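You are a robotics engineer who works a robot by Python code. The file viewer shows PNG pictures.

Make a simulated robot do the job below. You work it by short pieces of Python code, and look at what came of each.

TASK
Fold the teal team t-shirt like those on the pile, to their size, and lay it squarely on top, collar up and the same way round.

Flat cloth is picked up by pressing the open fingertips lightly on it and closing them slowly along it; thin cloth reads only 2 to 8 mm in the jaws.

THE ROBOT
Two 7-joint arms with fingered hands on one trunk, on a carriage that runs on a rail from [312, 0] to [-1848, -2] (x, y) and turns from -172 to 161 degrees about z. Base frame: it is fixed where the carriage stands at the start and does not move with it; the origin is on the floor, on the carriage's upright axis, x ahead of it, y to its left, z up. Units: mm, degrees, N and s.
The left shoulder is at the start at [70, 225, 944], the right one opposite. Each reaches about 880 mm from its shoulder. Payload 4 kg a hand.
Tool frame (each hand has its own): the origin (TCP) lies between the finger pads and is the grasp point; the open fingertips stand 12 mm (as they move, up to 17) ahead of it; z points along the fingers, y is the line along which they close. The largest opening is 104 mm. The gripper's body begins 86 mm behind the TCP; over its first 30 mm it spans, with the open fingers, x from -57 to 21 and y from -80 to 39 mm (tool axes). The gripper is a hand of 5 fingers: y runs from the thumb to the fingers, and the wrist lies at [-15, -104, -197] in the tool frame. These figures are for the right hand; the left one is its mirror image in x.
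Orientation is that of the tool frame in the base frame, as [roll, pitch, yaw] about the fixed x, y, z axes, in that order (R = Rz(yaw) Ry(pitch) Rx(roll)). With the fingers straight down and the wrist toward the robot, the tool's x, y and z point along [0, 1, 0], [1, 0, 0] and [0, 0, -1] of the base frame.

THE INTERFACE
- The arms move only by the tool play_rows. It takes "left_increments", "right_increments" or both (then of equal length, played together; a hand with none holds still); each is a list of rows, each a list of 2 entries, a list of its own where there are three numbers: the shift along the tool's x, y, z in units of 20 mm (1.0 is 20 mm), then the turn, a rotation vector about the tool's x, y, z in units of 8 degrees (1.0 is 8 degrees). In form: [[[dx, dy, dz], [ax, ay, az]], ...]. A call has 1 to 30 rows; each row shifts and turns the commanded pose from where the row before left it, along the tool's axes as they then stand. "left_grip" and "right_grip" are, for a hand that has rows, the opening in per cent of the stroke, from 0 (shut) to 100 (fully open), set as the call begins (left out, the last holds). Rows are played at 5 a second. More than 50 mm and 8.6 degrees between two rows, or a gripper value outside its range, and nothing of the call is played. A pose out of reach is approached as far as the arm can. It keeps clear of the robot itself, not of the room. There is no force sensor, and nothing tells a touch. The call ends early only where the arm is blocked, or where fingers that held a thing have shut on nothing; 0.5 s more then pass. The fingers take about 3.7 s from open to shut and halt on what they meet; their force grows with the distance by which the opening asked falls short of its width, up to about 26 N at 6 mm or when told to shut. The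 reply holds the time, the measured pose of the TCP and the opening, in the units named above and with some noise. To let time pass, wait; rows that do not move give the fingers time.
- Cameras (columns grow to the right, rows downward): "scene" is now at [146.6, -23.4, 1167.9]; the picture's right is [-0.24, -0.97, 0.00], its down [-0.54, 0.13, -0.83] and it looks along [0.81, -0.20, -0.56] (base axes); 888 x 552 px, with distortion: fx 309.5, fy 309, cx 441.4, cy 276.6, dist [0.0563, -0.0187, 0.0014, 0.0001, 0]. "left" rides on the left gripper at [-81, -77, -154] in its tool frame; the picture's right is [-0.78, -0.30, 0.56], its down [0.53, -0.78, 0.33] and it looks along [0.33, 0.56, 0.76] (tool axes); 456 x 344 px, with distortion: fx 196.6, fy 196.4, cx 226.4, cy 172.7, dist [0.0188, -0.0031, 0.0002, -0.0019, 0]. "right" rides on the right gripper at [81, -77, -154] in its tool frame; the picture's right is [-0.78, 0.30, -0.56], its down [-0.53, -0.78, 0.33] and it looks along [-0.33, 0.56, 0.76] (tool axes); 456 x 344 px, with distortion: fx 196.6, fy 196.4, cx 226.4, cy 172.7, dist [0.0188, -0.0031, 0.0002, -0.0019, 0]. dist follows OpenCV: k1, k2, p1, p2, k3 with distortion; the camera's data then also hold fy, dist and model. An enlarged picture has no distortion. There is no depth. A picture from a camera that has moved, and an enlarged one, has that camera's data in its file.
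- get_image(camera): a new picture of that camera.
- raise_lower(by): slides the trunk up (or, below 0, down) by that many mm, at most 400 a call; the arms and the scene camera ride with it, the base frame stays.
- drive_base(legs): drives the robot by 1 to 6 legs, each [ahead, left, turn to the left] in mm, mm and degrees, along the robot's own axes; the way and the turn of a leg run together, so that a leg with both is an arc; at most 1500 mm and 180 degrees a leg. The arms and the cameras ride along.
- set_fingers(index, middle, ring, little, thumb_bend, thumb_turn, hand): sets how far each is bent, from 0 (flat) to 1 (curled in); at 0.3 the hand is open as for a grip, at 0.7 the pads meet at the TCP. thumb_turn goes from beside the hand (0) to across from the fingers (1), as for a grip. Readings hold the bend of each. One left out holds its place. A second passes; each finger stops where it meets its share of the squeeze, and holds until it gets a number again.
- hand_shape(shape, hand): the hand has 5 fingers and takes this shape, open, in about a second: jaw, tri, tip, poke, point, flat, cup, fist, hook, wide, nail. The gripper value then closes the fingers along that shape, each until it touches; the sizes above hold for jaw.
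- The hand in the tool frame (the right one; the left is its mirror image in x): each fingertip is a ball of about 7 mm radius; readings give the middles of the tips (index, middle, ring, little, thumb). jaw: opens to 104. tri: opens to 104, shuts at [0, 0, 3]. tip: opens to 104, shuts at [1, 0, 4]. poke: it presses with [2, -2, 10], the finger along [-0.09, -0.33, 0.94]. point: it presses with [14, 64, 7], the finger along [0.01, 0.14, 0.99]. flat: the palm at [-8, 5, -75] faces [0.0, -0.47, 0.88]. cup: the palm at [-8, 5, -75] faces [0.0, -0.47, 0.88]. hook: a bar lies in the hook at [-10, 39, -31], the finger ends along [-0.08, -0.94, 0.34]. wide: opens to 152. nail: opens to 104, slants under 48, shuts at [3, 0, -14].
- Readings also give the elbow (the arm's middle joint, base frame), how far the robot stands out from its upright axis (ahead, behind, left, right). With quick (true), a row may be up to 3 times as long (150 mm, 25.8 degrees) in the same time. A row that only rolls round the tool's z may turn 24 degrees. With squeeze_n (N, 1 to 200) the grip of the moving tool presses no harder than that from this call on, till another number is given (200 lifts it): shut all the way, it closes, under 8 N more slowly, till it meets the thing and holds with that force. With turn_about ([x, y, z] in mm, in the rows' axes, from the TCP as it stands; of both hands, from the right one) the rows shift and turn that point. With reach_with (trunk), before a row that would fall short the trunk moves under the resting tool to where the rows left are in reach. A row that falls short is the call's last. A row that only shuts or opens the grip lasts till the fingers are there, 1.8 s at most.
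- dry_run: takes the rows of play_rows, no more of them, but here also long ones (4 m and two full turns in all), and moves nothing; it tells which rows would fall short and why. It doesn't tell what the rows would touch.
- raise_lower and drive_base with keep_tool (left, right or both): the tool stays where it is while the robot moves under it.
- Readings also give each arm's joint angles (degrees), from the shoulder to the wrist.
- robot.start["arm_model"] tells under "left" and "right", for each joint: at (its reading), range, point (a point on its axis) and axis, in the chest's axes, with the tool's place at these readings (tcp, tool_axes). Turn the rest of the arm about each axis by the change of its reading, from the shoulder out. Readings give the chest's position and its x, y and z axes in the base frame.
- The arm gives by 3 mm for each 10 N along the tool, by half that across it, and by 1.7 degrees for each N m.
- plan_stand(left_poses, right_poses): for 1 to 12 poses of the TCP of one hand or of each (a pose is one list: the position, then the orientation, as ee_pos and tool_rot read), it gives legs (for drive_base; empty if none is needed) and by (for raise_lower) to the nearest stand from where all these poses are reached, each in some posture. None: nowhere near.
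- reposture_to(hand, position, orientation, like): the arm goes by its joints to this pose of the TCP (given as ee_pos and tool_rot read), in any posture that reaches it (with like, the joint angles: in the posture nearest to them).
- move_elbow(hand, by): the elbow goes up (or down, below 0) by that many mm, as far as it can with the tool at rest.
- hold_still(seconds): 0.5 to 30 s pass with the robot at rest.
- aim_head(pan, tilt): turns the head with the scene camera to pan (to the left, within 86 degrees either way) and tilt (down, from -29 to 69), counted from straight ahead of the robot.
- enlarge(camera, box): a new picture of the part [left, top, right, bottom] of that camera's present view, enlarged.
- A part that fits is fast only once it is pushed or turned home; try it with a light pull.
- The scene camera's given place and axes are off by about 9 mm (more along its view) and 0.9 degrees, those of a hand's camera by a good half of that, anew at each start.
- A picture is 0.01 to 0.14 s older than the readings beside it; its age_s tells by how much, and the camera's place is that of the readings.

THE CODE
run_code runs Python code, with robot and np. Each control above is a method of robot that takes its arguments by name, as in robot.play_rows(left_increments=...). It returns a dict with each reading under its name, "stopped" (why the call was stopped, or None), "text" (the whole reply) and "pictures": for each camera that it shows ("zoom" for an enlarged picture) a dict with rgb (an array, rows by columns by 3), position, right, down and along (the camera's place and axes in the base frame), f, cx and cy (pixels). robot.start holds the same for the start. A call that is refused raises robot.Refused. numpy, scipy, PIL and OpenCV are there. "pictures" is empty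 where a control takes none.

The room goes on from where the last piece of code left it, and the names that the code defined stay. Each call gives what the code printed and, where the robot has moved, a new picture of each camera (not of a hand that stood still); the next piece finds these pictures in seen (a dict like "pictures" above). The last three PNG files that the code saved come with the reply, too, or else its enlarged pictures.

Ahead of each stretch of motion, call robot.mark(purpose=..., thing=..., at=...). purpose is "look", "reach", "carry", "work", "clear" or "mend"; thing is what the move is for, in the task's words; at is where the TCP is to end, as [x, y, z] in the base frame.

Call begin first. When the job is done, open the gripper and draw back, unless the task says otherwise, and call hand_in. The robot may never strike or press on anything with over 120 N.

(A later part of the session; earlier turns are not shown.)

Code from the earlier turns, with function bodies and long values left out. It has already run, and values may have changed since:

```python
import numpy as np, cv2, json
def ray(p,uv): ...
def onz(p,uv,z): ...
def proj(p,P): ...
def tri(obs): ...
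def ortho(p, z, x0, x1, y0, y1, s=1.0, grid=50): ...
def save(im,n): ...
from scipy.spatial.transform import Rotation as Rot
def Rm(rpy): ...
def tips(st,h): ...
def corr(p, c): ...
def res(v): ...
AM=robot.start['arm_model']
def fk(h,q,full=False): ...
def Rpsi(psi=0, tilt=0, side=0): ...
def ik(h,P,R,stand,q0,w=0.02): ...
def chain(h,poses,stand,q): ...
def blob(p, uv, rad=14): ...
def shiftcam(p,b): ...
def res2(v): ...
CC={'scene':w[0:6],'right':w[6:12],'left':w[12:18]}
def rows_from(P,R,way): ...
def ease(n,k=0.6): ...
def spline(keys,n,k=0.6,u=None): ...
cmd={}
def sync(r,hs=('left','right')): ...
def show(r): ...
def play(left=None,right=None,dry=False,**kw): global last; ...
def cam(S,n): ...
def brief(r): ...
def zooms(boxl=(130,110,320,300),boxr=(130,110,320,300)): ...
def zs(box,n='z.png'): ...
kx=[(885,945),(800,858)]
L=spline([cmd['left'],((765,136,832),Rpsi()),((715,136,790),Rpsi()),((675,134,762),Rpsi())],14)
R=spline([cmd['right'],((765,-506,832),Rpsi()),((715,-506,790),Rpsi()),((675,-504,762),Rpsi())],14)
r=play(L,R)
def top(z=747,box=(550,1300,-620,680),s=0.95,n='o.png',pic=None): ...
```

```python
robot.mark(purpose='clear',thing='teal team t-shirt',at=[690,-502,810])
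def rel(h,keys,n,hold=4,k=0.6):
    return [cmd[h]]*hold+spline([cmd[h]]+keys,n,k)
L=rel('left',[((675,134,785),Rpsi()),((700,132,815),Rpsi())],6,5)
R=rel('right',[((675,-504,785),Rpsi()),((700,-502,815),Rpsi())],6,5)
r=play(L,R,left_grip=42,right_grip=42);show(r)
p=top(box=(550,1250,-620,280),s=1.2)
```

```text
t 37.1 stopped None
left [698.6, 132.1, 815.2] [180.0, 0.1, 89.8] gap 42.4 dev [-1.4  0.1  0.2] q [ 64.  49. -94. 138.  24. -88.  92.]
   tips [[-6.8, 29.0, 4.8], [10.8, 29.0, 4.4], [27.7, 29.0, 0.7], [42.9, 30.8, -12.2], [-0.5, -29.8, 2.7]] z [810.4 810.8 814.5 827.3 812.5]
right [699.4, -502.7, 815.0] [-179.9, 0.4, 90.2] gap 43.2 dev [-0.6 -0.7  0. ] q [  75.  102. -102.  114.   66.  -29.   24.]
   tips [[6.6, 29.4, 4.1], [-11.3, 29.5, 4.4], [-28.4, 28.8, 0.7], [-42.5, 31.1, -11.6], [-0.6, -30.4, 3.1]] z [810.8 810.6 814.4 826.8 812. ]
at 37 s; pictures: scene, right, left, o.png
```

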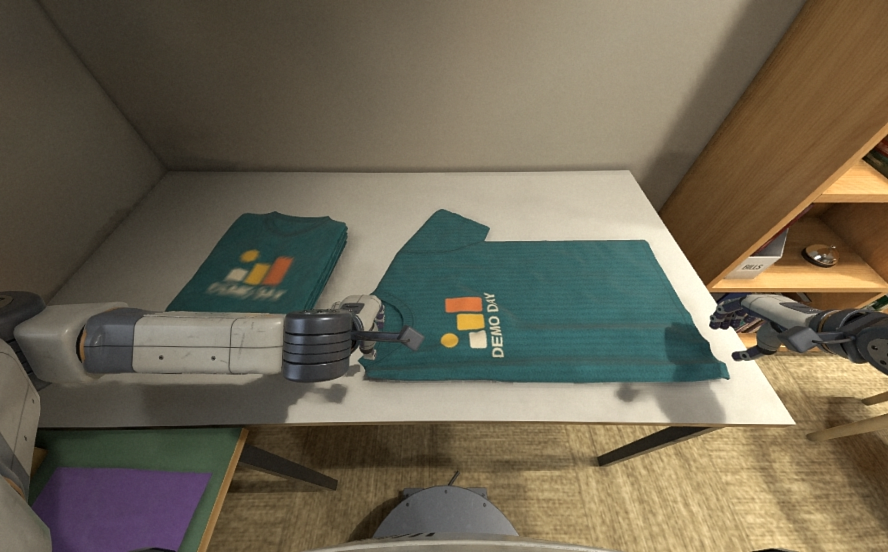

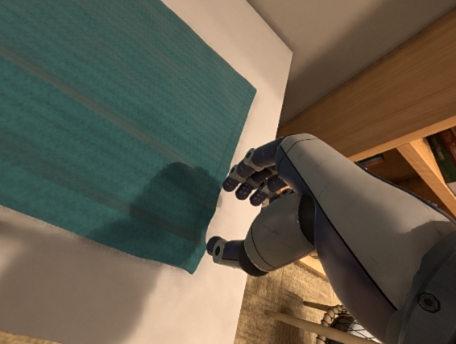

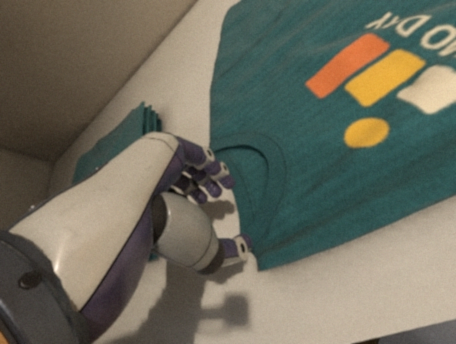

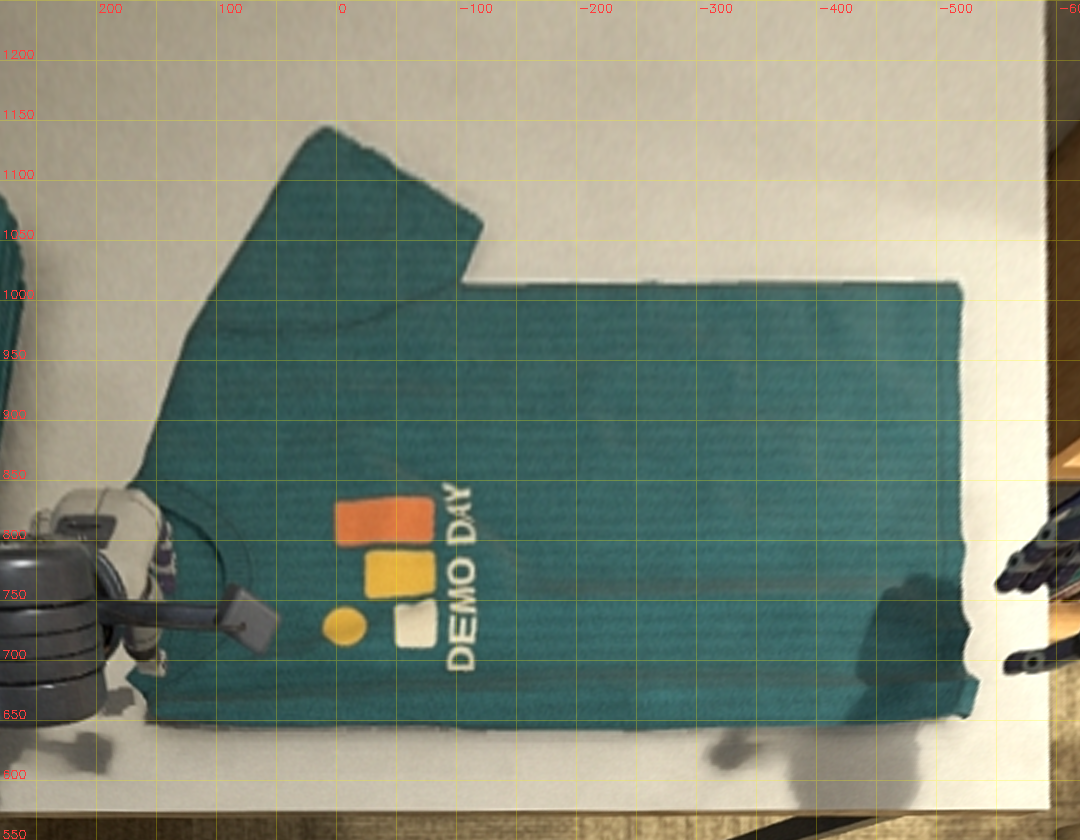

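```python
robot.mark(purpose='reach',thing='teal team t-shirt',at=[895,-497,751])
T=Rpsi(0,1.2)
L=spline([cmd['left'],((800,127,825),Rpsi()),((880,123,800),T),((896,122,770),T),((896,122,751),T)],16,k=0.9)
R=spline([cmd['right'],((800,-500,825),Rpsi()),((880,-498,800),T),((895,-497,770),T),((895,-497,751.5),T)],16,k=0.9)
r=play(L,R);brief(r)
S3=dict(robot.get_image(camera='left')['pictures']);S3.update(robot.get_image(camera='right')['pictures'])
a=ortho(cam(S3,'left'),744,780,1100,-80,240,s=2,grid=20)
b=ortho(cam(S3,'right'),744,780,1100,-640,-320,s=2,grid=20)
save(np.hstack([a,b]),'o.png')
```

```text
l cmd z 751.0 dev [-1.7  0.   2.7] rot [178.8, 0.1, 89.7] gap 43.2 tips [[29.0, 4.8], [29.0, 4.4], [-29.9, 2.9]] None
r cmd z 751.5 dev [-0.8 -0.2  2.7] rot [178.8, 0.1, 90.2] gap 43.6 tips [[29.4, 4.1], [29.5, 4.4], [-30.4, 3.1]] None
at 41 s; pictures: scene, right, left, o.png
```

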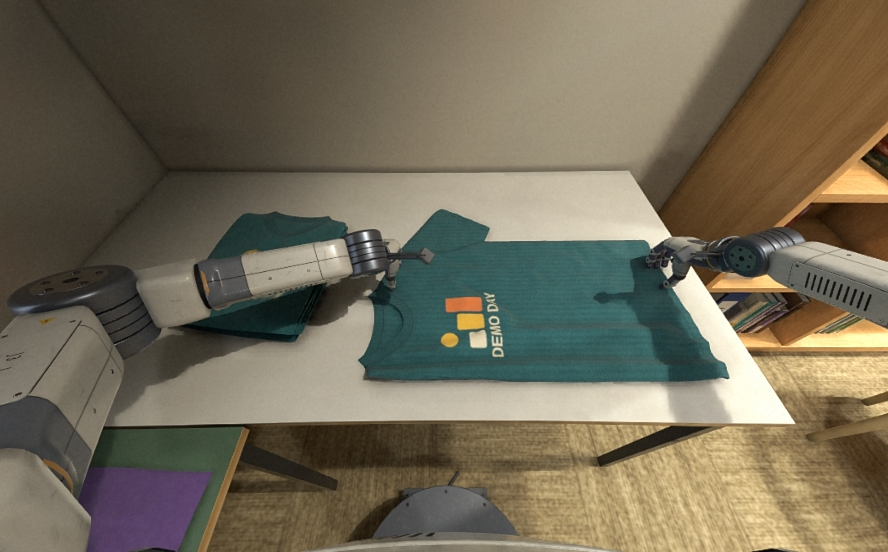

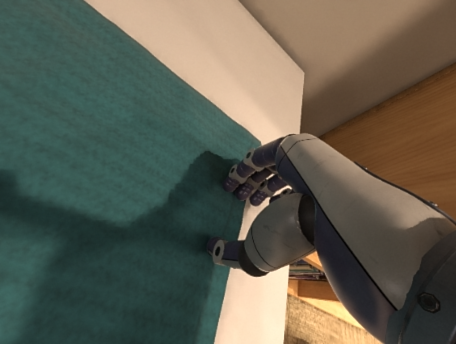

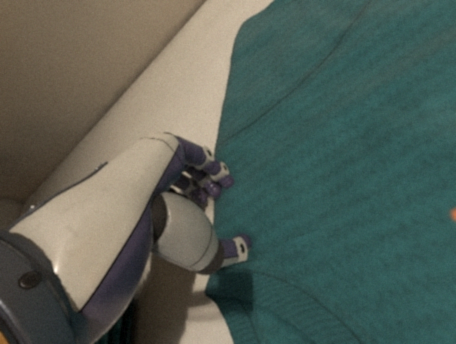

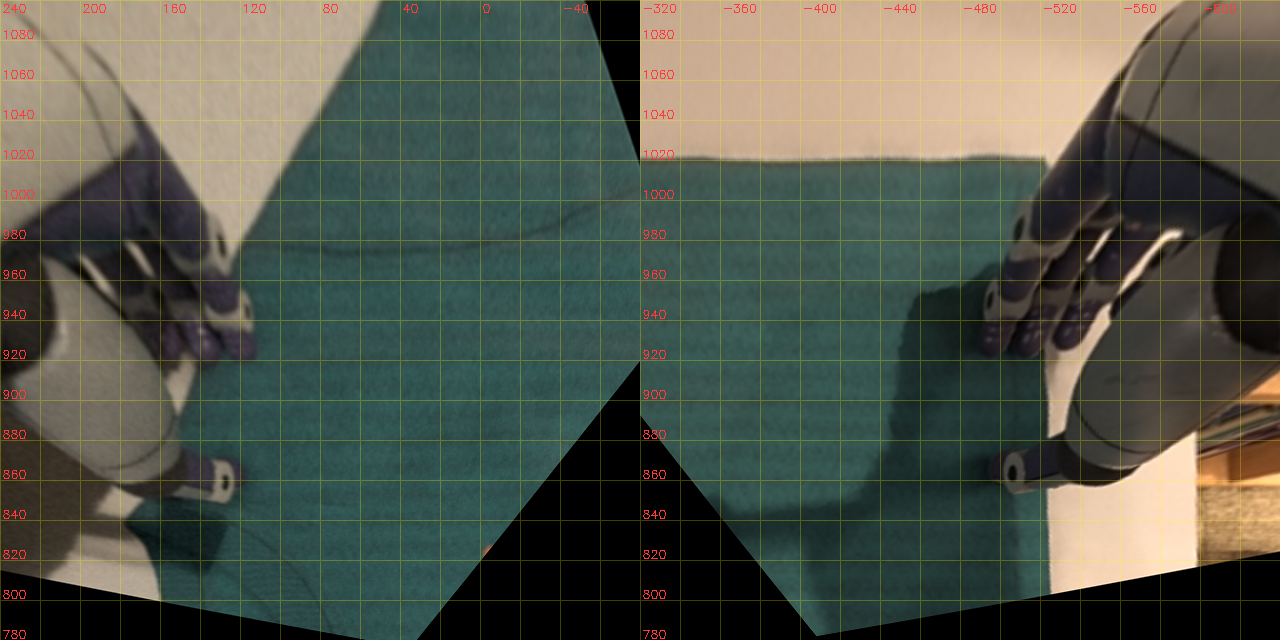

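```python
robot.mark(purpose='work',thing='teal team t-shirt',at=[895,-497,751])
r=play([cmd['left']]*10,[cmd['right']]*10,left_grip=0,right_grip=0);brief(r)
p=top(box=(550,1250,-620,280),s=1.2);zooms()
```

```text
l cmd z 751.0 dev [-1.7 -0.9  3. ] rot [178.6, 0.1, 89.7] gap 0.0 tips [[1.3, 3.9], [3.9, 4.5], [-11.4, 3.3]] None
r cmd z 751.5 dev [-0.8 -0.4  3. ] rot [178.6, 0.1, 90.3] gap 0.0 tips [[5.7, 4.8], [4.6, 4.2], [-7.5, 2.8]] None
at 45 s; pictures: scene, right, left, o.png, h.png
```

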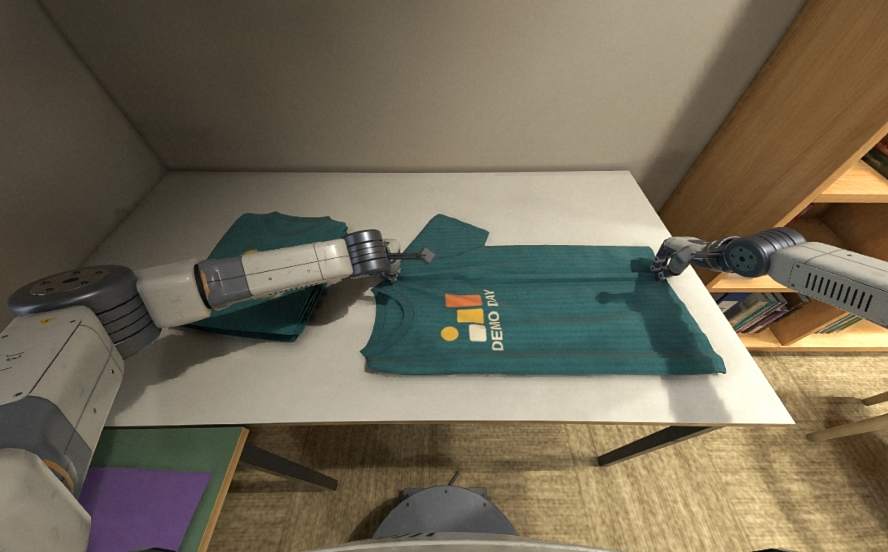

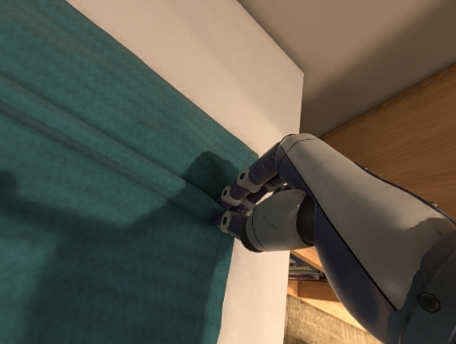

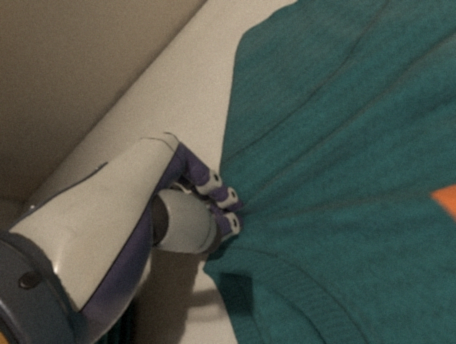

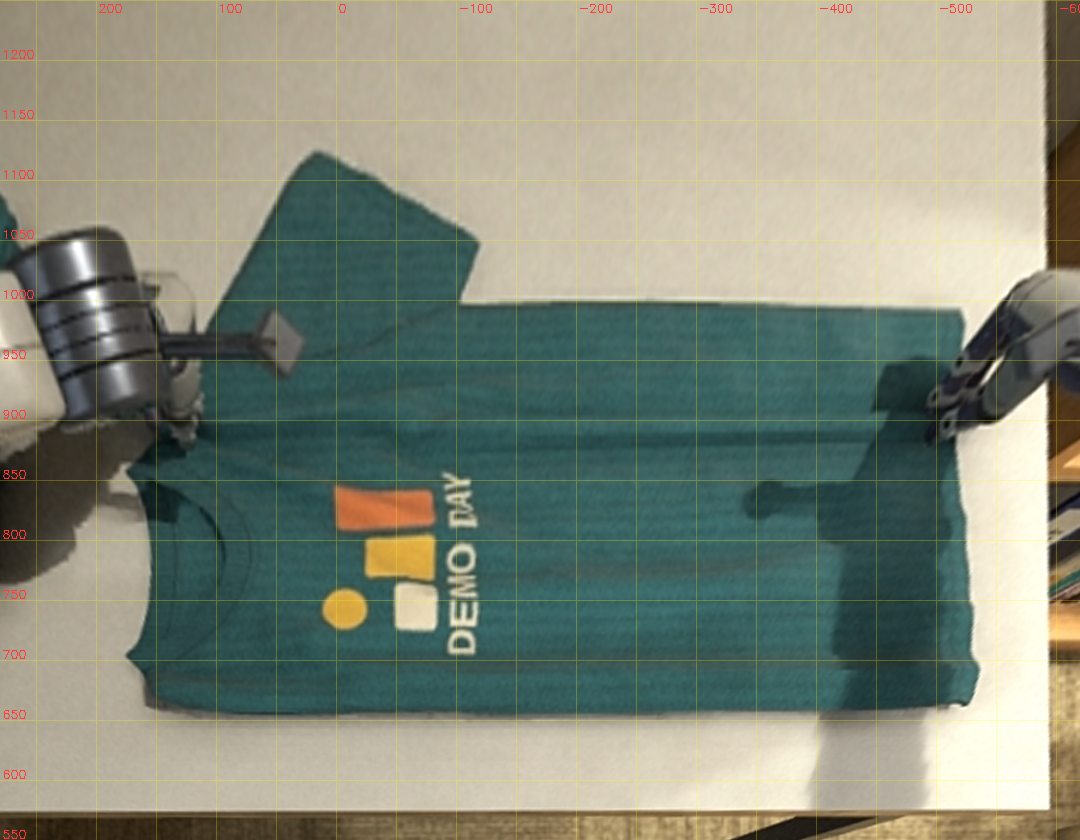

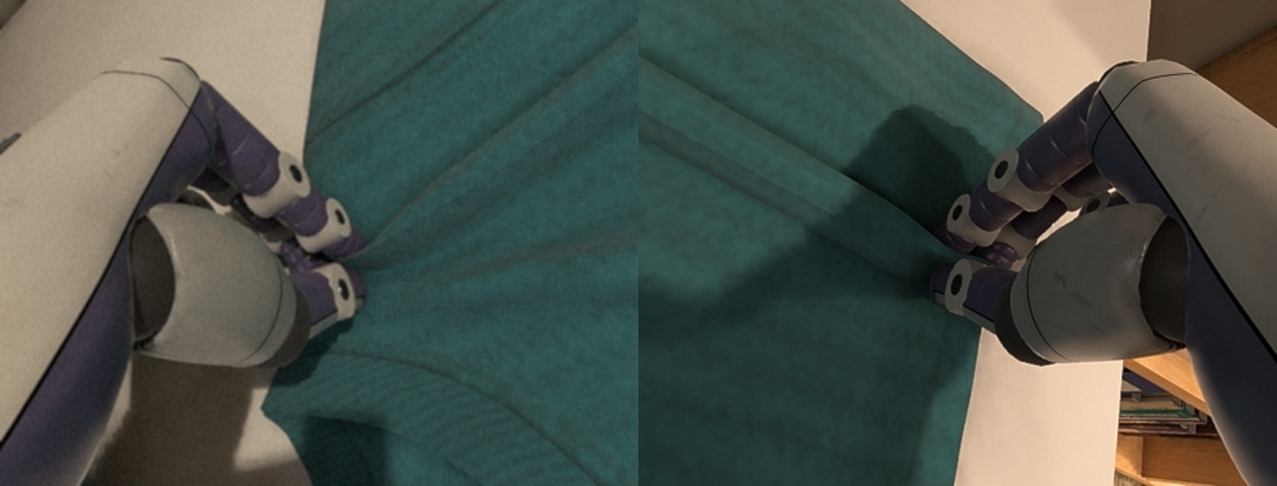

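```python
robot.mark(purpose='work',thing='teal team t-shirt',at=[705,-503,982])
I=Rpsi()
Lk=[((882,123,788),I),((825,127,855),I),((762,128,925),I),((706,128,982),I)]
Rk=[((881,-498,788),I),((824,-502,855),I),((761,-504,925),I),((705,-504,982),I)]
L=spline([cmd['left']]+Lk,24,k=0.5);R=spline([cmd['right']]+Rk,24,k=0.5)
d=play(L,R,dry=True)
r=play(L[:11],R[:11]);show(r);p=zs((320,170,800,440),'z.png')
```

```text
every row is in reach
left fingertips at the last pose, as now bent (base frame): [[707.0, 122.0, 978.0], [709.0, 140.0, 977.0], [705.0, 156.0, 982.0], [707.0, 171.0, 994.0], [694.0, 129.0, 978.0]]
right fingertips at the last pose, as now bent (base frame): [[710.0, -498.0, 977.0], [708.0, -516.0, 978.0], [704.0, -532.0, 981.0], [705.0, -547.0, 994.0], [697.0, -504.0, 979.0]]
t 47.5 stopped None
left [818.3, 126.9, 860.5] [179.9, 0.0, 90.0] gap 0.0 dev [-1.7 -0.2 -0.2] q [ 73.  44. -86. 120.  39. -80.  79.]
   tips [[-5.9, 1.3, 3.9], [11.6, 3.9, 4.5], [27.2, -0.4, 0.3], [42.7, 2.2, -12.3], [1.8, -11.4, 3.3]] z [856.6 856.  860.2 872.8 857.2]
right [818.1, -501.7, 860.6] [-179.9, 0.2, 90.2] gap 0.0 dev [-0.8  0.5 -0.3] q [ 79.  86. -92.  98.  76. -41.  18.]
   tips [[6.0, 5.7, 4.8], [-12.3, 2.2, 5.0], [-28.4, 0.2, 1.0], [-42.9, 1.1, -11.8], [0.3, -5.7, 3.1]] z [855.8 855.6 859.7 872.5 857.5]
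at 48 s; pictures: scene, right, left, z.png
```

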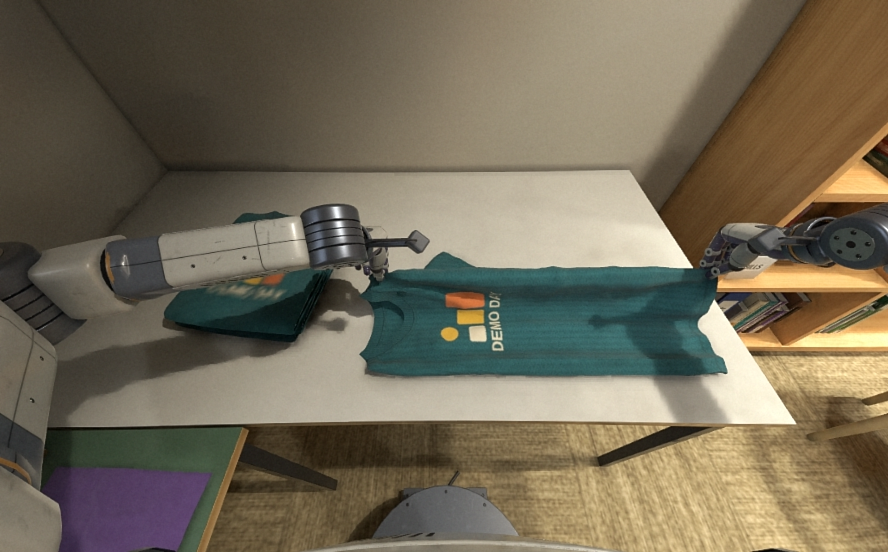

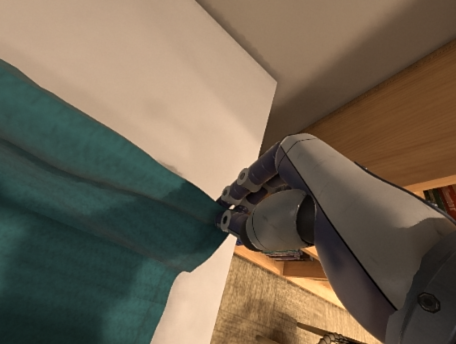

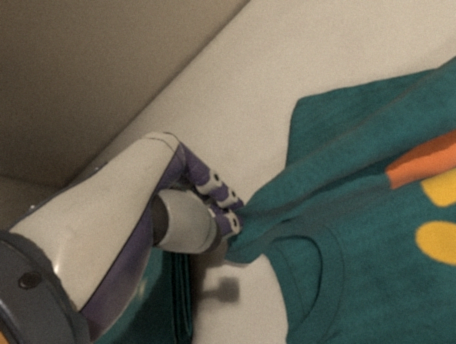

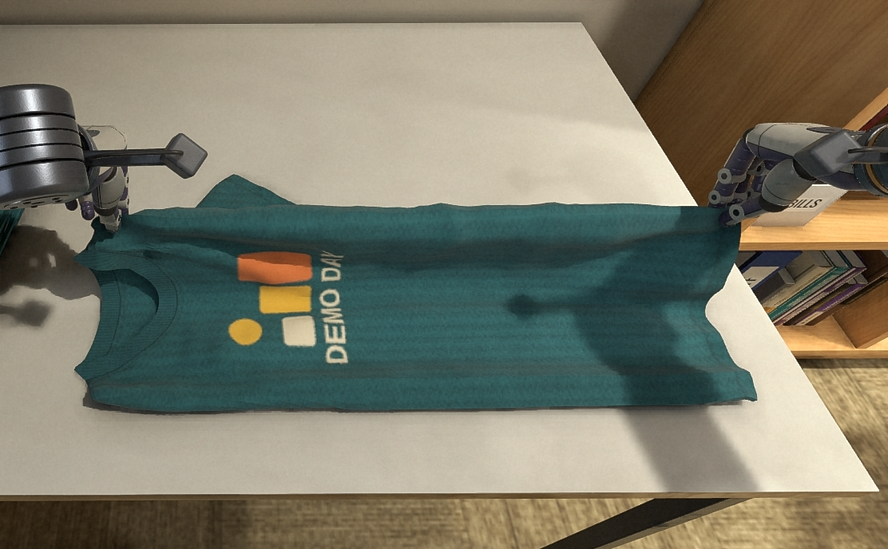

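```python
r=play(L[11:],R[11:]);show(r);p=zs((300,170,860,440),'z.png')
```

```text
t 51.7 stopped None
left [705.0, 128.2, 981.9] [179.8, 0.0, 90.0] gap 0.0 dev [-1.   0.2 -0.1] q [  85.   47.  -76.  143.   59. -101.   89.]
   tips [[-5.9, 1.3, 3.9], [11.6, 3.9, 4.5], [27.2, -0.4, 0.3], [42.7, 2.2, -12.3], [1.8, -11.4, 3.3]] z [978.  977.4 981.6 994.2 978.6]
right [704.1, -503.6, 981.4] [179.9, 0.2, 90.2] gap 0.0 dev [-0.9  0.4 -0.6] q [ 90. 107. -84. 117.  86. -60.  12.]
   tips [[6.0, 5.7, 4.8], [-12.3, 2.2, 5.0], [-28.4, 0.2, 1.0], [-42.9, 1.1, -11.8], [0.3, -5.7, 3.1]] z [976.6 976.4 980.5 993.4 978.3]
at 53 s; pictures: scene, right, left, z.png
```

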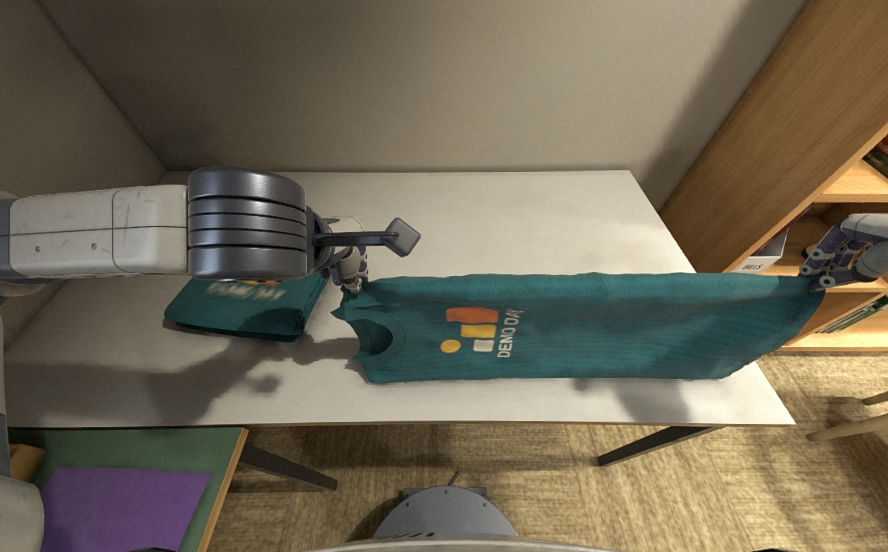

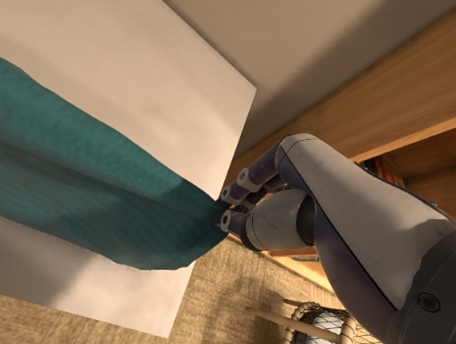

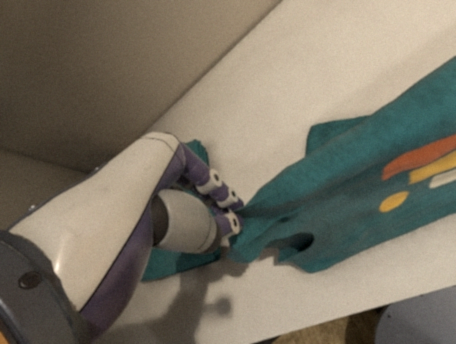

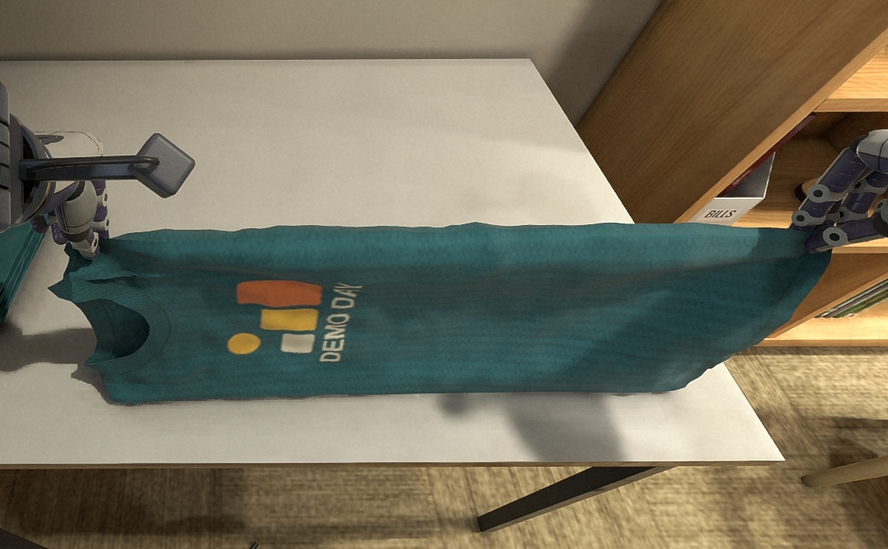

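```python
pl=cam(seen,'left')
print(onz(pl,[(309,126),(305,158),(365,117)],745).round(0))
print(onz(p,[(115,403),(400,393),(665,392)],748).round(0))
z=robot.enlarge(camera='left',box=[220,60,456,290])['pictures']['zoom'];save(cv2.resize(z['rgb'],None,fx=2,fy=2),'h.png')
```

```text
[[890.   4. 745.]
 [829.  47. 745.]
 [837. -78. 745.]]
[[ 639.  142.  748.]
 [ 650. -192.  748.]
 [ 651. -503.  748.]]
at 53 s; pictures: h.png
```

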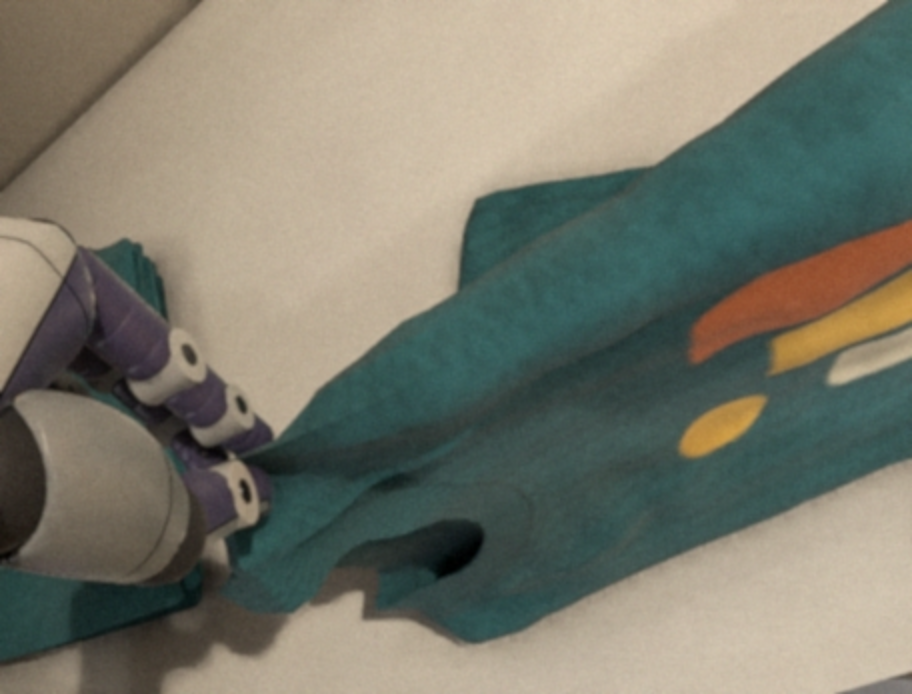

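```python
robot.mark(purpose='work',thing='teal team t-shirt',at=[918,-502,764])
kx=[(742,966),(798,895),(835,846),(880,796),(918,764)]
L=spline([cmd['left']]+[((x+1,128 if z>770 else 127,z),I) for x,z in kx],27,k=0.4);R=spline([cmd['right']]+[((x,-504 if z>770 else -502,z),I) for x,z in kx],27,k=0.4)
r=play(L,R);show(r);p=zs((320,170,800,440),'z.png');p=top(box=(550,1150,-620,280),s=1.2)
```

```text
t 58.8 stopped None
left [917.5, 127.1, 764.0] [180.0, 0.0, 89.9] gap 0.0 dev [-1.5  0.1  0. ] q [ 68.  35. -89.  92.  35. -62.  71.]
   tips [[-5.9, 1.3, 3.9], [11.6, 3.9, 4.5], [27.2, -0.4, 0.3], [42.7, 2.2, -12.3], [1.8, -11.4, 3.3]] z [760.1 759.5 763.7 776.3 760.7]
right [917.3, -502.3, 764.4] [180.0, 0.2, 90.2] gap 0.0 dev [-0.7 -0.3  0.4] q [ 73.  64. -97.  70.  84. -29.  10.]
   tips [[6.0, 5.7, 4.8], [-12.3, 2.2, 5.0], [-28.4, 0.2, 1.0], [-42.9, 1.1, -11.8], [0.3, -5.7, 3.1]] z [759.6 759.4 763.5 776.3 761.3]
at 59 s; pictures: scene, right, left, z.png, o.png
```

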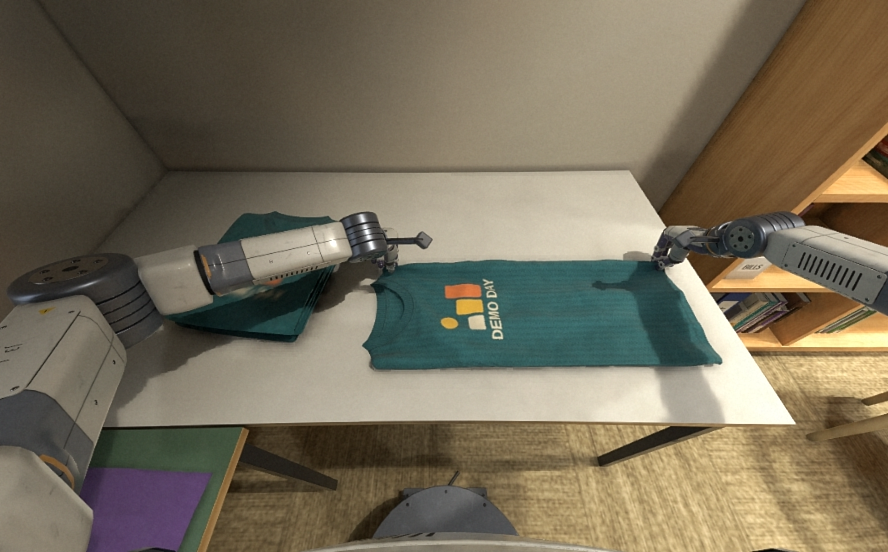

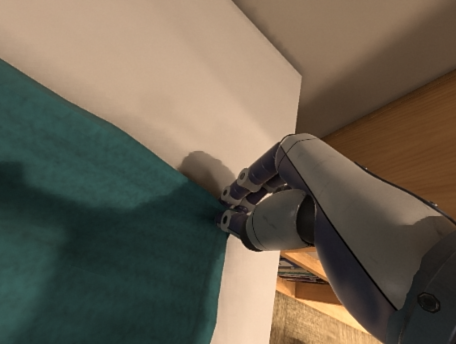

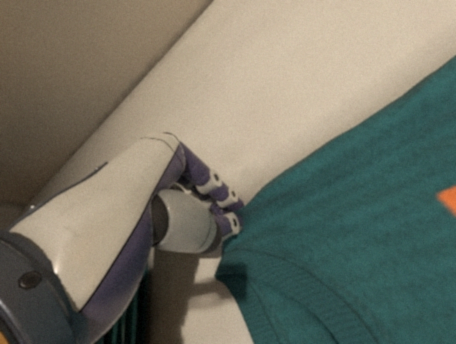

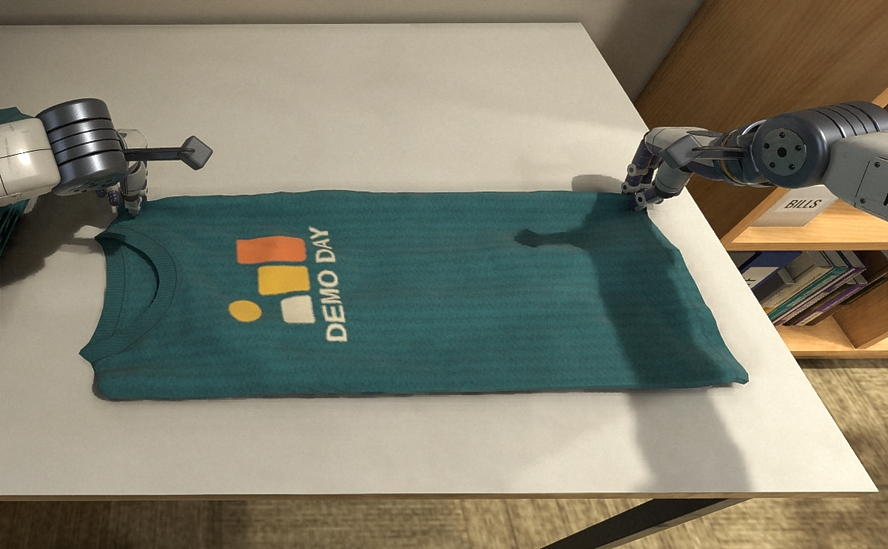

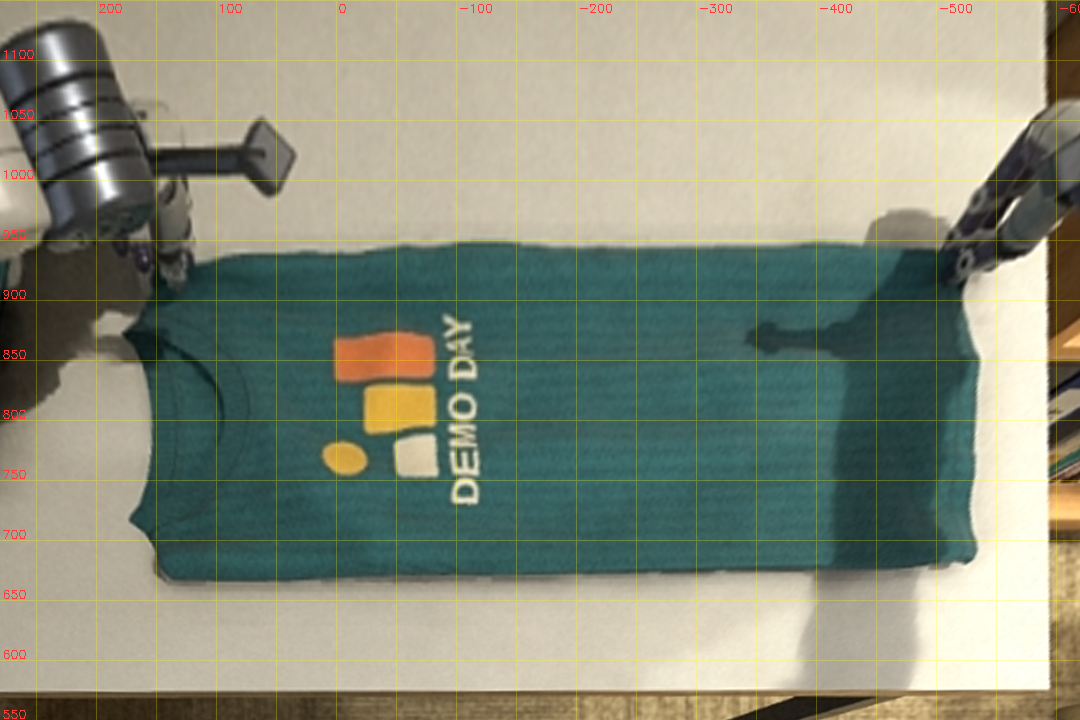

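```python
def _prep(h):
    m=AM[h];A=np.array(m['axis'],float);A/=np.linalg.norm(A,axis=1,keepdims=True)
    K=np.array([[[0,-a[2],a[1]],[a[2],0,-a[0]],[-a[1],a[0],0]] for a in A])
    U,_,Vt=np.linalg.svd(np.array(m['tool_axes']).T)
    return A,K,K@K,np.array(m['point'],float),np.array(m['at']),np.array(m['tcp'],float),U@Vt,np.array(m['range'],float)
PM={h:_prep(h) for h in('left','right')}
def fkj(h,q):
    A,K,K2,Pt,q0,tc,T0,rg=PM[h];d=np.radians(q-q0);Rs=np.eye(3)+np.sin(d)[:,None,None]*K+(1-np.cos(d))[:,None,None]*K2
    R=np.eye(3);t=np.zeros(3);ax=np.zeros((7,3));pt=np.zeros((7,3))
    for i in range(7):
        ax[i]=R@A[i];pt[i]=R@Pt[i]+t;t=R@(Pt[i]-Rs[i]@Pt[i])+t;R=R@Rs[i]
    P=R@tc+t;return P,R@T0,ax,pt
def rv(M):
    v=np.array([M[2,1]-M[1,2],M[0,2]-M[2,0],M[1,0]-M[0,1]])/2;s=np.linalg.norm(v)
    return v if s<1e-9 else v/s*np.arctan2(s,(np.trace(M)-1)/2)
def ik2(h,P,R,stand,q0,mar=4,it=60):
    x,hd,zc=stand;c,s=np.cos(np.radians(hd)),np.sin(np.radians(hd));C=np.array([[c,-s,0],[s,c,0],[0,0,1]])
    Pc=C.T@(np.array(P,float)-[x,0,zc]);Rc=C.T@R;rg=PM[h][7];lo,hi=rg[:,0]+mar,rg[:,1]-mar
    lo=lo.copy();lo[3]=20
    q=np.clip(np.array(q0,float),lo,hi)
    for _ in range(it):
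        p,T,ax,pt=fkj(h,q);e=np.r_[Pc-p,200*rv(Rc@T.T)]
        if e@e<0.01:break
        J=np.vstack([np.cross(ax,p-pt).T,200*ax.T]);free=np.ones(7)
        for k in range(3):
            Jf=J*free;dq=np.degrees(Jf.T@np.linalg.solve(Jf@Jf.T+200*np.eye(6),e))
            b=((q<=lo+1e-6)&(dq<0))|((q>=hi-1e-6)&(dq>0))
            if not b.any():break
            free[b]=0
        m=np.abs(dq).max()
        if m<0.01:break
        q=np.clip(q+dq*min(1,15/m),lo,hi)
    return q,float(np.linalg.norm(e)),C@pt[3]+[x,0,zc]
qL=np.array(last['left_joint angles']);qR=np.array(last['right_joint angles'])
print('PICK: largest left heading that is reached, and right range')
for x in (220,296):
  for hd in (-15,0,15):
    for zc in (1060,1142,1250):
        stand=(x,hd,zc);q=qL;best=None
        for psi in range(0,101,10):
            q,e,el=ik2('left',(695,-175,752),Rpsi(psi),stand,q)
            if e<1.5:best=(psi,q.round(0).tolist(),el.round(0).tolist())
        q=qR;ok=[]
        for psi in range(0,131,10):
            q,e,el=ik2('right',(917,-175,752),Rpsi(psi),stand,q)
            if e<1.5:ok.append(psi)
        print(stand,best,(min(ok),max(ok)) if ok else None)
```

```text
PICK: largest left heading that is reached, and right range
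(220, -15, 1060) (70, [86.0, -9.0, -105.0, 69.0, 81.0, -111.0, 163.0], [647.0, 42.0, 1030.0]) (0, 60)
(220, -15, 1142) (80, [72.0, -12.0, -100.0, 56.0, 70.0, -111.0, 166.0], [622.0, 31.0, 1036.0]) (0, 40)
(220, -15, 1250) (70, [47.0, -17.0, -73.0, 42.0, 19.0, -107.0, 142.0], [543.0, 24.0, 1035.0]) (0, 0)
(220, 0, 1060) (30, [67.0, -17.0, -87.0, 75.0, 33.0, -111.0, 114.0], [585.0, 106.0, 938.0]) (0, 90)
(220, 0, 1142) (30, [57.0, -18.0, -89.0, 68.0, 22.0, -104.0, 112.0], [556.0, 103.0, 968.0]) (0, 80)
(220, 0, 1250) (20, [48.0, -17.0, -94.0, 57.0, 14.0, -86.0, 106.0], [525.0, 105.0, 1035.0]) (0, 50)
(220, 15, 1060) None (0, 120)
(220, 15, 1142) None (0, 110)
(220, 15, 1250) None (0, 80)
(296, -15, 1060) (50, [86.0, -9.0, -105.0, 89.0, 76.0, -111.0, 163.0], [724.0, 45.0, 1031.0]) (0, 100)
(296, -15, 1142) (60, [73.0, -10.0, -106.0, 78.0, 67.0, -111.0, 167.0], [705.0, 41.0, 1038.0]) (0, 90)
(296, -15, 1250) (80, [51.0, -15.0, -92.0, 52.0, 46.0, -111.0, 168.0], [635.0, 29.0, 1045.0]) (0, 60)
(296, 0, 1060) (30, [77.0, -19.0, -99.0, 87.0, 52.0, -111.0, 134.0], [672.0, 96.0, 986.0]) (0, 130)
(296, 0, 1142) (30, [58.0, -18.0, -97.0, 80.0, 30.0, -111.0, 125.0], [634.0, 104.0, 971.0]) (0, 130)
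(296, 0, 1250) (30, [41.0, -18.0, -94.0, 64.0, 10.0, -100.0, 117.0], [571.0, 100.0, 1009.0]) (0, 100)
(296, 15, 1060) None (0, 130)
(296, 15, 1142) None (0, 130)
(296, 15, 1250) None (0, 130)
at 59 s; pictures: none, as the robot has not moved
```

```python
def Rl(psi,lam=0,phi=0):
    # heading psi, then fingertips leaned by lam toward heading phi
    a=np.radians(phi);ax=np.array([np.sin(a),-np.cos(a),0])
    return Rot.from_rotvec(ax*np.radians(lam)).as_matrix()@Rpsi(psi)
print(Rl(0,30,0)[:,2])
seedL=[np.array([95,30,-80,50,70,-70,j]) for j in(-60,0,50)]
seedR=[np.array([95,10,-80,50,70,-70,j]) for j in(-40,30,80)]
def best(h,P,R,stand):
    o=[ik2(h,P,R,stand,s) for s in (seedL if h=='left' else seedR)]
    return min(o,key=lambda t:t[1])
for hd in (5,12,20):
  for zc in (1142,1250):
    stand=(308,hd,zc);print(stand)
    out=[]
    for psi in (-150,-120,-95,-65,-30):
        far=[lam for lam in range(0,91,10) if best('left',(1105,495,1135),Rl(psi,lam,10),stand)[1]<1.5]
        near=[lam for lam in range(0,41,10) if best('left',(778,537,812),Rl(psi,lam,0),stand)[1]<1.5]
        out.append((psi,far[:1],near[:1]))
    print('  L',out);out=[]
    for psi in (-7,10,25,40):
        far=[lam for lam in range(0,91,10) if best('right',(1077,275,1135),Rl(psi,lam,20),stand)[1]<1.5]
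        near=[lam for lam in range(0,41,10) if best('right',(750,317,812),Rl(psi,lam,60),stand)[1]<1.5]
        out.append((psi,far[:1],near[:1]))
    print('  R',out)
```

```text
[ 5.00000000e-01 -2.46519033e-32 -8.66025404e-01]
(308, 5, 1142)
  L [(-150, [80], [0]), (-120, [80], [0]), (-95, [80], [0]), (-65, [60], [0]), (-30, [40], [0])]
  R [(-7, [], [30]), (10, [50], [10]), (25, [40], [10]), (40, [40], [0])]
(308, 5, 1250)
  L [(-150, [70], [10]), (-120, [70], [10]), (-95, [70], [0]), (-65, [60], [0]), (-30, [30], [0])]
  R [(-7, [], [30]), (10, [50], [20]), (25, [40], [10]), (40, [30], [0])]
(308, 12, 1142)
  L [(-150, [90], [10]), (-120, [90], [0]), (-95, [90], [0]), (-65, [80], [0]), (-30, [50], [0])]
  R [(-7, [40], [10]), (10, [30], [0]), (25, [30], [0]), (40, [30], [0])]
(308, 12, 1250)
  L [(-150, [80], [10]), (-120, [90], [10]), (-95, [90], [10]), (-65, [], [0]), (-30, [50], [0])]
  R [(-7, [30], [10]), (10, [20], [0]), (25, [20], [0]), (40, [20], [0])]
(308, 20, 1142)
  L [(-150, [], [10]), (-120, [], [10]), (-95, [], [10]), (-65, [], [0]), (-30, [], [0])]
  R [(-7, [20], [0]), (10, [20], [0]), (25, [20], [0]), (40, [20], [0])]
(308, 20, 1250)
  L [(-150, [90], [20]), (-120, [], [20]), (-95, [], [20]), (-65, [], [0]), (-30, [], [0])]
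  R [(-7, [20], [0]), (10, [10], [0]), (25, [10], [0]), (40, [10], [0])]
at 59 s; pictures: none, as the robot has not moved
```

```python
def pair(c,al,s,oL,oR):
    v=np.array([-np.sin(np.radians(al)),np.cos(np.radians(al)),0]);c=np.array(c,float)
    return (c+s*v,Rl(*oL)),(c-s*v,Rl(*oR))
def check(keys,stand,qs,n=6):
    qs=list(qs)
    for j,h in enumerate(('left','right')):
        q=qs[j]
        for i in range(len(keys)):
            seg=[keys[0][j]] if i==0 else spline([keys[i-1][j],keys[i][j]],n,0)
            em=0
            for P,R in seg:
                q,e,el=ik2(h,P,R,stand,q);em=max(em,e)
            print(' ',h[0],i,P.round(0),'e%.0f'%em,q.round(0),el.round(0))
        qs[j]=q
    return qs
s=108
KA=[pair((808,-175,830),90,s,(20,0,0),(50,0,0)),pair((808,-175,752),90,s,(50,0,0),(80,0,0)),pair((815,-120,880),90,s,(42,5,0),(80,0,0)),pair((835,0,1100),86,s,(25,20,-20),(75,10,30)),pair((880,80,1165),60,s,(10,30,-10),(55,20,30))]
KB=[KA[-1],pair((1000,250,1170),20,s,(-15,40,0),(25,30,25)),pair((1091,385,1150),-7.3,s,(-25,48,10),(10,40,20)),pair((930,406,965),-7.3,s,(-30,25,10),(10,25,40)),pair((765,427,815),-7.3,s,(-35,8,0),(15,8,40))]
for zc in (1142,1200):
    print(zc);qs=check(KA,(308,-12,zc),(qL,qR));print(' B');qs=check(KB,(308,10,zc),qs)
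def rpy(R): return Rot.from_matrix(R).as_euler('xyz',degrees=True).round(2).tolist()
print(robot.plan_stand(left_poses=[KA[1][0][0].tolist()+rpy(KA[1][0][1])],right_poses=[KA[1][1][0].tolist()+rpy(KA[1][1][1])])['text'])
print(robot.plan_stand(left_poses=[k[0][0].tolist()+rpy(k[0][1]) for k in KB],right_poses=[k[1][0].tolist()+rpy(k[1][1]) for k in KB])['text'])
```

```text
1142
  l 0 [ 700. -175.  830.] e0 [  79.   -5. -101.  101.   52. -111.  136.] [ 735.   89. 1071.]
  l 1 [ 700. -175.  752.] e0 [  71.  -12. -106.   81.   60. -111.  159.] [ 707.   53. 1031.]
  l 2 [ 707. -120.  880.] e0 [  95.   -4. -106.  106.   76. -111.  164.] [ 744.   93. 1164.]
  l 3 [ 727.    8. 1100.] e0 [ 126.   26.  -94.  137.   81. -111.  146.] [ 700.  282. 1325.]
  l 4 [ 786.  134. 1165.] e21 [ 113.   59.  -73.  140.   63. -108.   94.] [ 651.  445. 1224.]
  r 0 [ 916. -175.  830.] e0 [ 80.  28. -94.  76.  95. -44. -19.] [ 598. -438. 1088.]
  r 1 [ 916. -175.  752.] e0 [ 70.  17. -86.  50. 112. -60. -72.] [ 618. -377. 1029.]
  r 2 [ 923. -120.  880.] e0 [ 81.  16. -86.  59. 112. -64. -56.] [ 636. -375. 1094.]
  r 3 [ 943.   -8. 1100.] e0 [100.   6. -80.  57. 113. -64. -39.] [ 654. -317. 1203.]
  r 4 [ 974.   26. 1165.] e0 [106.   5. -84.  62. 103. -48. -11.] [ 646. -313. 1240.]
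 B
  l 0 [ 786.  134. 1165.] e0 [108.  36. -78. 131.  51. -94.  95.] [ 573.  462. 1237.]
  l 1 [ 963.  351. 1170.] e0 [101.  57. -86.  97.  58. -35.  30.] [ 486.  538. 1184.]
  l 2 [1105.  492. 1150.] e0 [ 91.  35. -70.  38. 115. -30. -66.] [ 591.  461. 1156.]
  l 3 [944. 513. 965.] e0 [ 82.  61. -83.  72. 111. -35. -48.] [ 465.  549. 1120.]
  l 4 [779. 534. 815.] e0 [ 67.  76. -86.  83. 124. -39. -62.] [ 374.  570. 1103.]
  r 0 [ 974.   26. 1165.] e0 [112.  39. -92.  88.  93. -48.   7.] [ 703. -361. 1245.]
  r 1 [1037.  149. 1170.] e0 [112.  17. -99.  75.  55. -49.  63.] [ 733. -233. 1263.]
  r 2 [1077.  278. 1150.] e0 [ 104.  -12. -101.   41.   38.  -50.   83.] [ 714.  -63. 1217.]
  r 3 [916. 299. 965.] e0 [  94.   -6. -103.   74.   36.  -67.  104.] [ 736.  -96. 1163.]
  r 4 [751. 320. 815.] e0 [  83.  -18. -109.   78.   41.  -76.  107.] [ 705.  -35. 1096.]
1200
  l 0 [ 700. -175.  830.] e0 [  67.   -4. -100.   96.   39. -111.  132.] [ 717.   98. 1065.]
  l 1 [ 700. -175.  752.] e0 [  59.  -12. -102.   74.   45. -111.  152.] [ 678.   61. 1027.]
  l 2 [ 707. -120.  880.] e0 [  85.   -4. -109.  103.   67. -111.  164.] [ 743.   92. 1167.]
  l 3 [ 727.    8. 1100.] e4 [ 119.   23. -100.  140.   74. -110.  153.] [ 722.  260. 1355.]
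  l 4 [ 786.  134. 1165.] e43 [  99.   57.  -69.  140.   56. -111.   94.] [ 673.  433. 1241.]
  r 0 [ 916. -175.  830.] e0 [ 75.  26. -96.  72.  95. -39. -23.] [ 599. -427. 1119.]
  r 1 [ 916. -175.  752.] e0 [ 65.  12. -85.  39. 114. -59. -81.] [ 619. -347. 1059.]
  r 2 [ 923. -120.  880.] e0 [ 77.  14. -87.  56. 111. -61. -61.] [ 635. -365. 1123.]
  r 3 [ 943.   -8. 1100.] e0 [ 95.   7. -83.  62. 111. -59. -39.] [ 656. -328. 1232.]
  r 4 [ 974.   26. 1165.] e0 [102.   7. -88.  67.  98. -42.  -8.] [ 650. -325. 1272.]
 B
  l 0 [ 786.  134. 1165.] e0 [ 96.  35. -76. 136.  39. -98.  95.] [ 589.  462. 1233.]
  l 1 [ 963.  351. 1170.] e0 [ 94.  58. -85. 100.  47. -31.  37.] [ 482.  542. 1214.]
  l 2 [1105.  492. 1150.] e0 [ 85.  37. -70.  41. 120. -25. -71.] [ 585.  467. 1184.]
  l 3 [944. 513. 965.] e0 [ 76.  60. -84.  70. 116. -29. -55.] [ 468.  546. 1158.]
  l 4 [779. 534. 815.] e0 [ 59.  72. -84.  77. 129. -34. -71.] [ 389.  565. 1137.]
  r 0 [ 974.   26. 1165.] e0 [109.  41. -96.  93.  87. -42.  11.] [ 704. -370. 1284.]
  r 1 [1037.  149. 1170.] e0 [105.  18. -97.  79.  46. -50.  69.] [ 745. -239. 1283.]
  r 2 [1077.  278. 1150.] e0 [ 97. -11. -98.  44.  27. -51.  87.] [ 724.  -70. 1237.]
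  r 3 [916. 299. 965.] e0 [  84.   -6. -100.   72.   26.  -67.  104.] [ 735.  -96. 1164.]
  r 4 [751. 320. 815.] e0 [  72.  -17. -108.   72.   30.  -75.  104.] [ 691.  -39. 1093.]
legs: [[17.1, 0.0, 0.0], [0.0, 0.0, -15.0]]
by: -200.0
legs: None
by: None
at 59 s; pictures: scene
```

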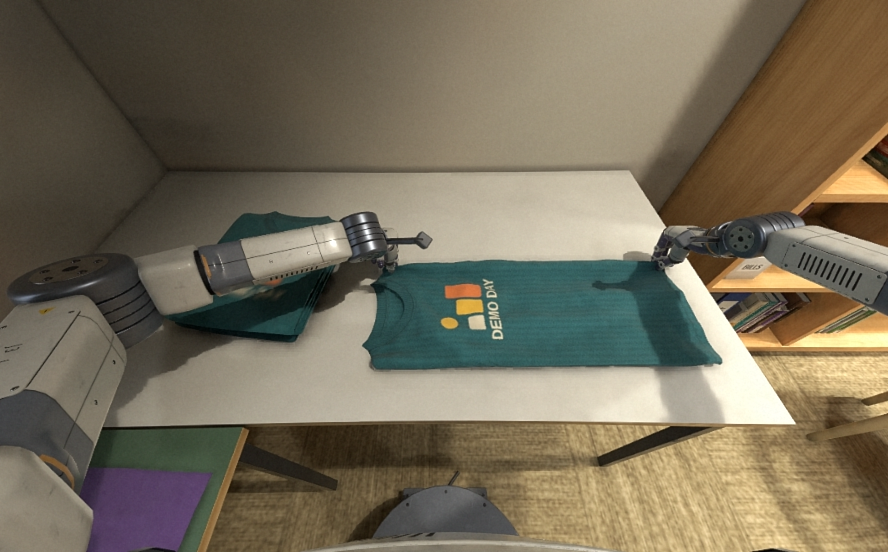

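```python
def ps(keys,hs='lr'):
    a={}
    if 'l' in hs:a['left_poses']=[k[0][0].tolist()+rpy(k[0][1]) for k in keys]
    if 'r' in hs:a['right_poses']=[k[1][0].tolist()+rpy(k[1][1]) for k in keys]
    r=robot.plan_stand(**a);return r['legs'],r['by']
for i,k in enumerate(KB): print(i,ps([k]),ps([k],'l'),ps([k],'r'))
print(ps(KB,'l'),ps(KB,'r'))
```

```text
0 ([], 100.0) ([], 0.0) ([], 100.0)
1 ([[17.1, 0.0, 0.0], [0.0, 0.0, 15.0]], 0.0) ([], 0.0) ([[17.1, 0.0, 0.0], [0.0, 0.0, 15.0]], 0.0)
2 (None, None) ([[17.1, 0.0, 0.0], [0.0, 0.0, -30.0]], 100.0) ([[17.1, 0.0, 0.0], [0.0, 0.0, 30.0]], 100.0)
3 ([[17.1, 0.0, 0.0], [0.0, 0.0, 15.0]], 0.0) ([[17.1, 0.0, 0.0]], 0.0) ([[17.1, 0.0, 0.0], [0.0, 0.0, 15.0]], 0.0)
4 ([[17.1, 0.0, 0.0], [0.0, 0.0, 15.0]], -300.0) ([], 0.0) ([[0.0, 0.0, 30.0]], 0.0)
([[17.1, 0.0, 0.0]], 0.0) ([[17.1, 0.0, 0.0], [0.0, 0.0, 30.0]], 0.0)
at 59 s; pictures: scene
```

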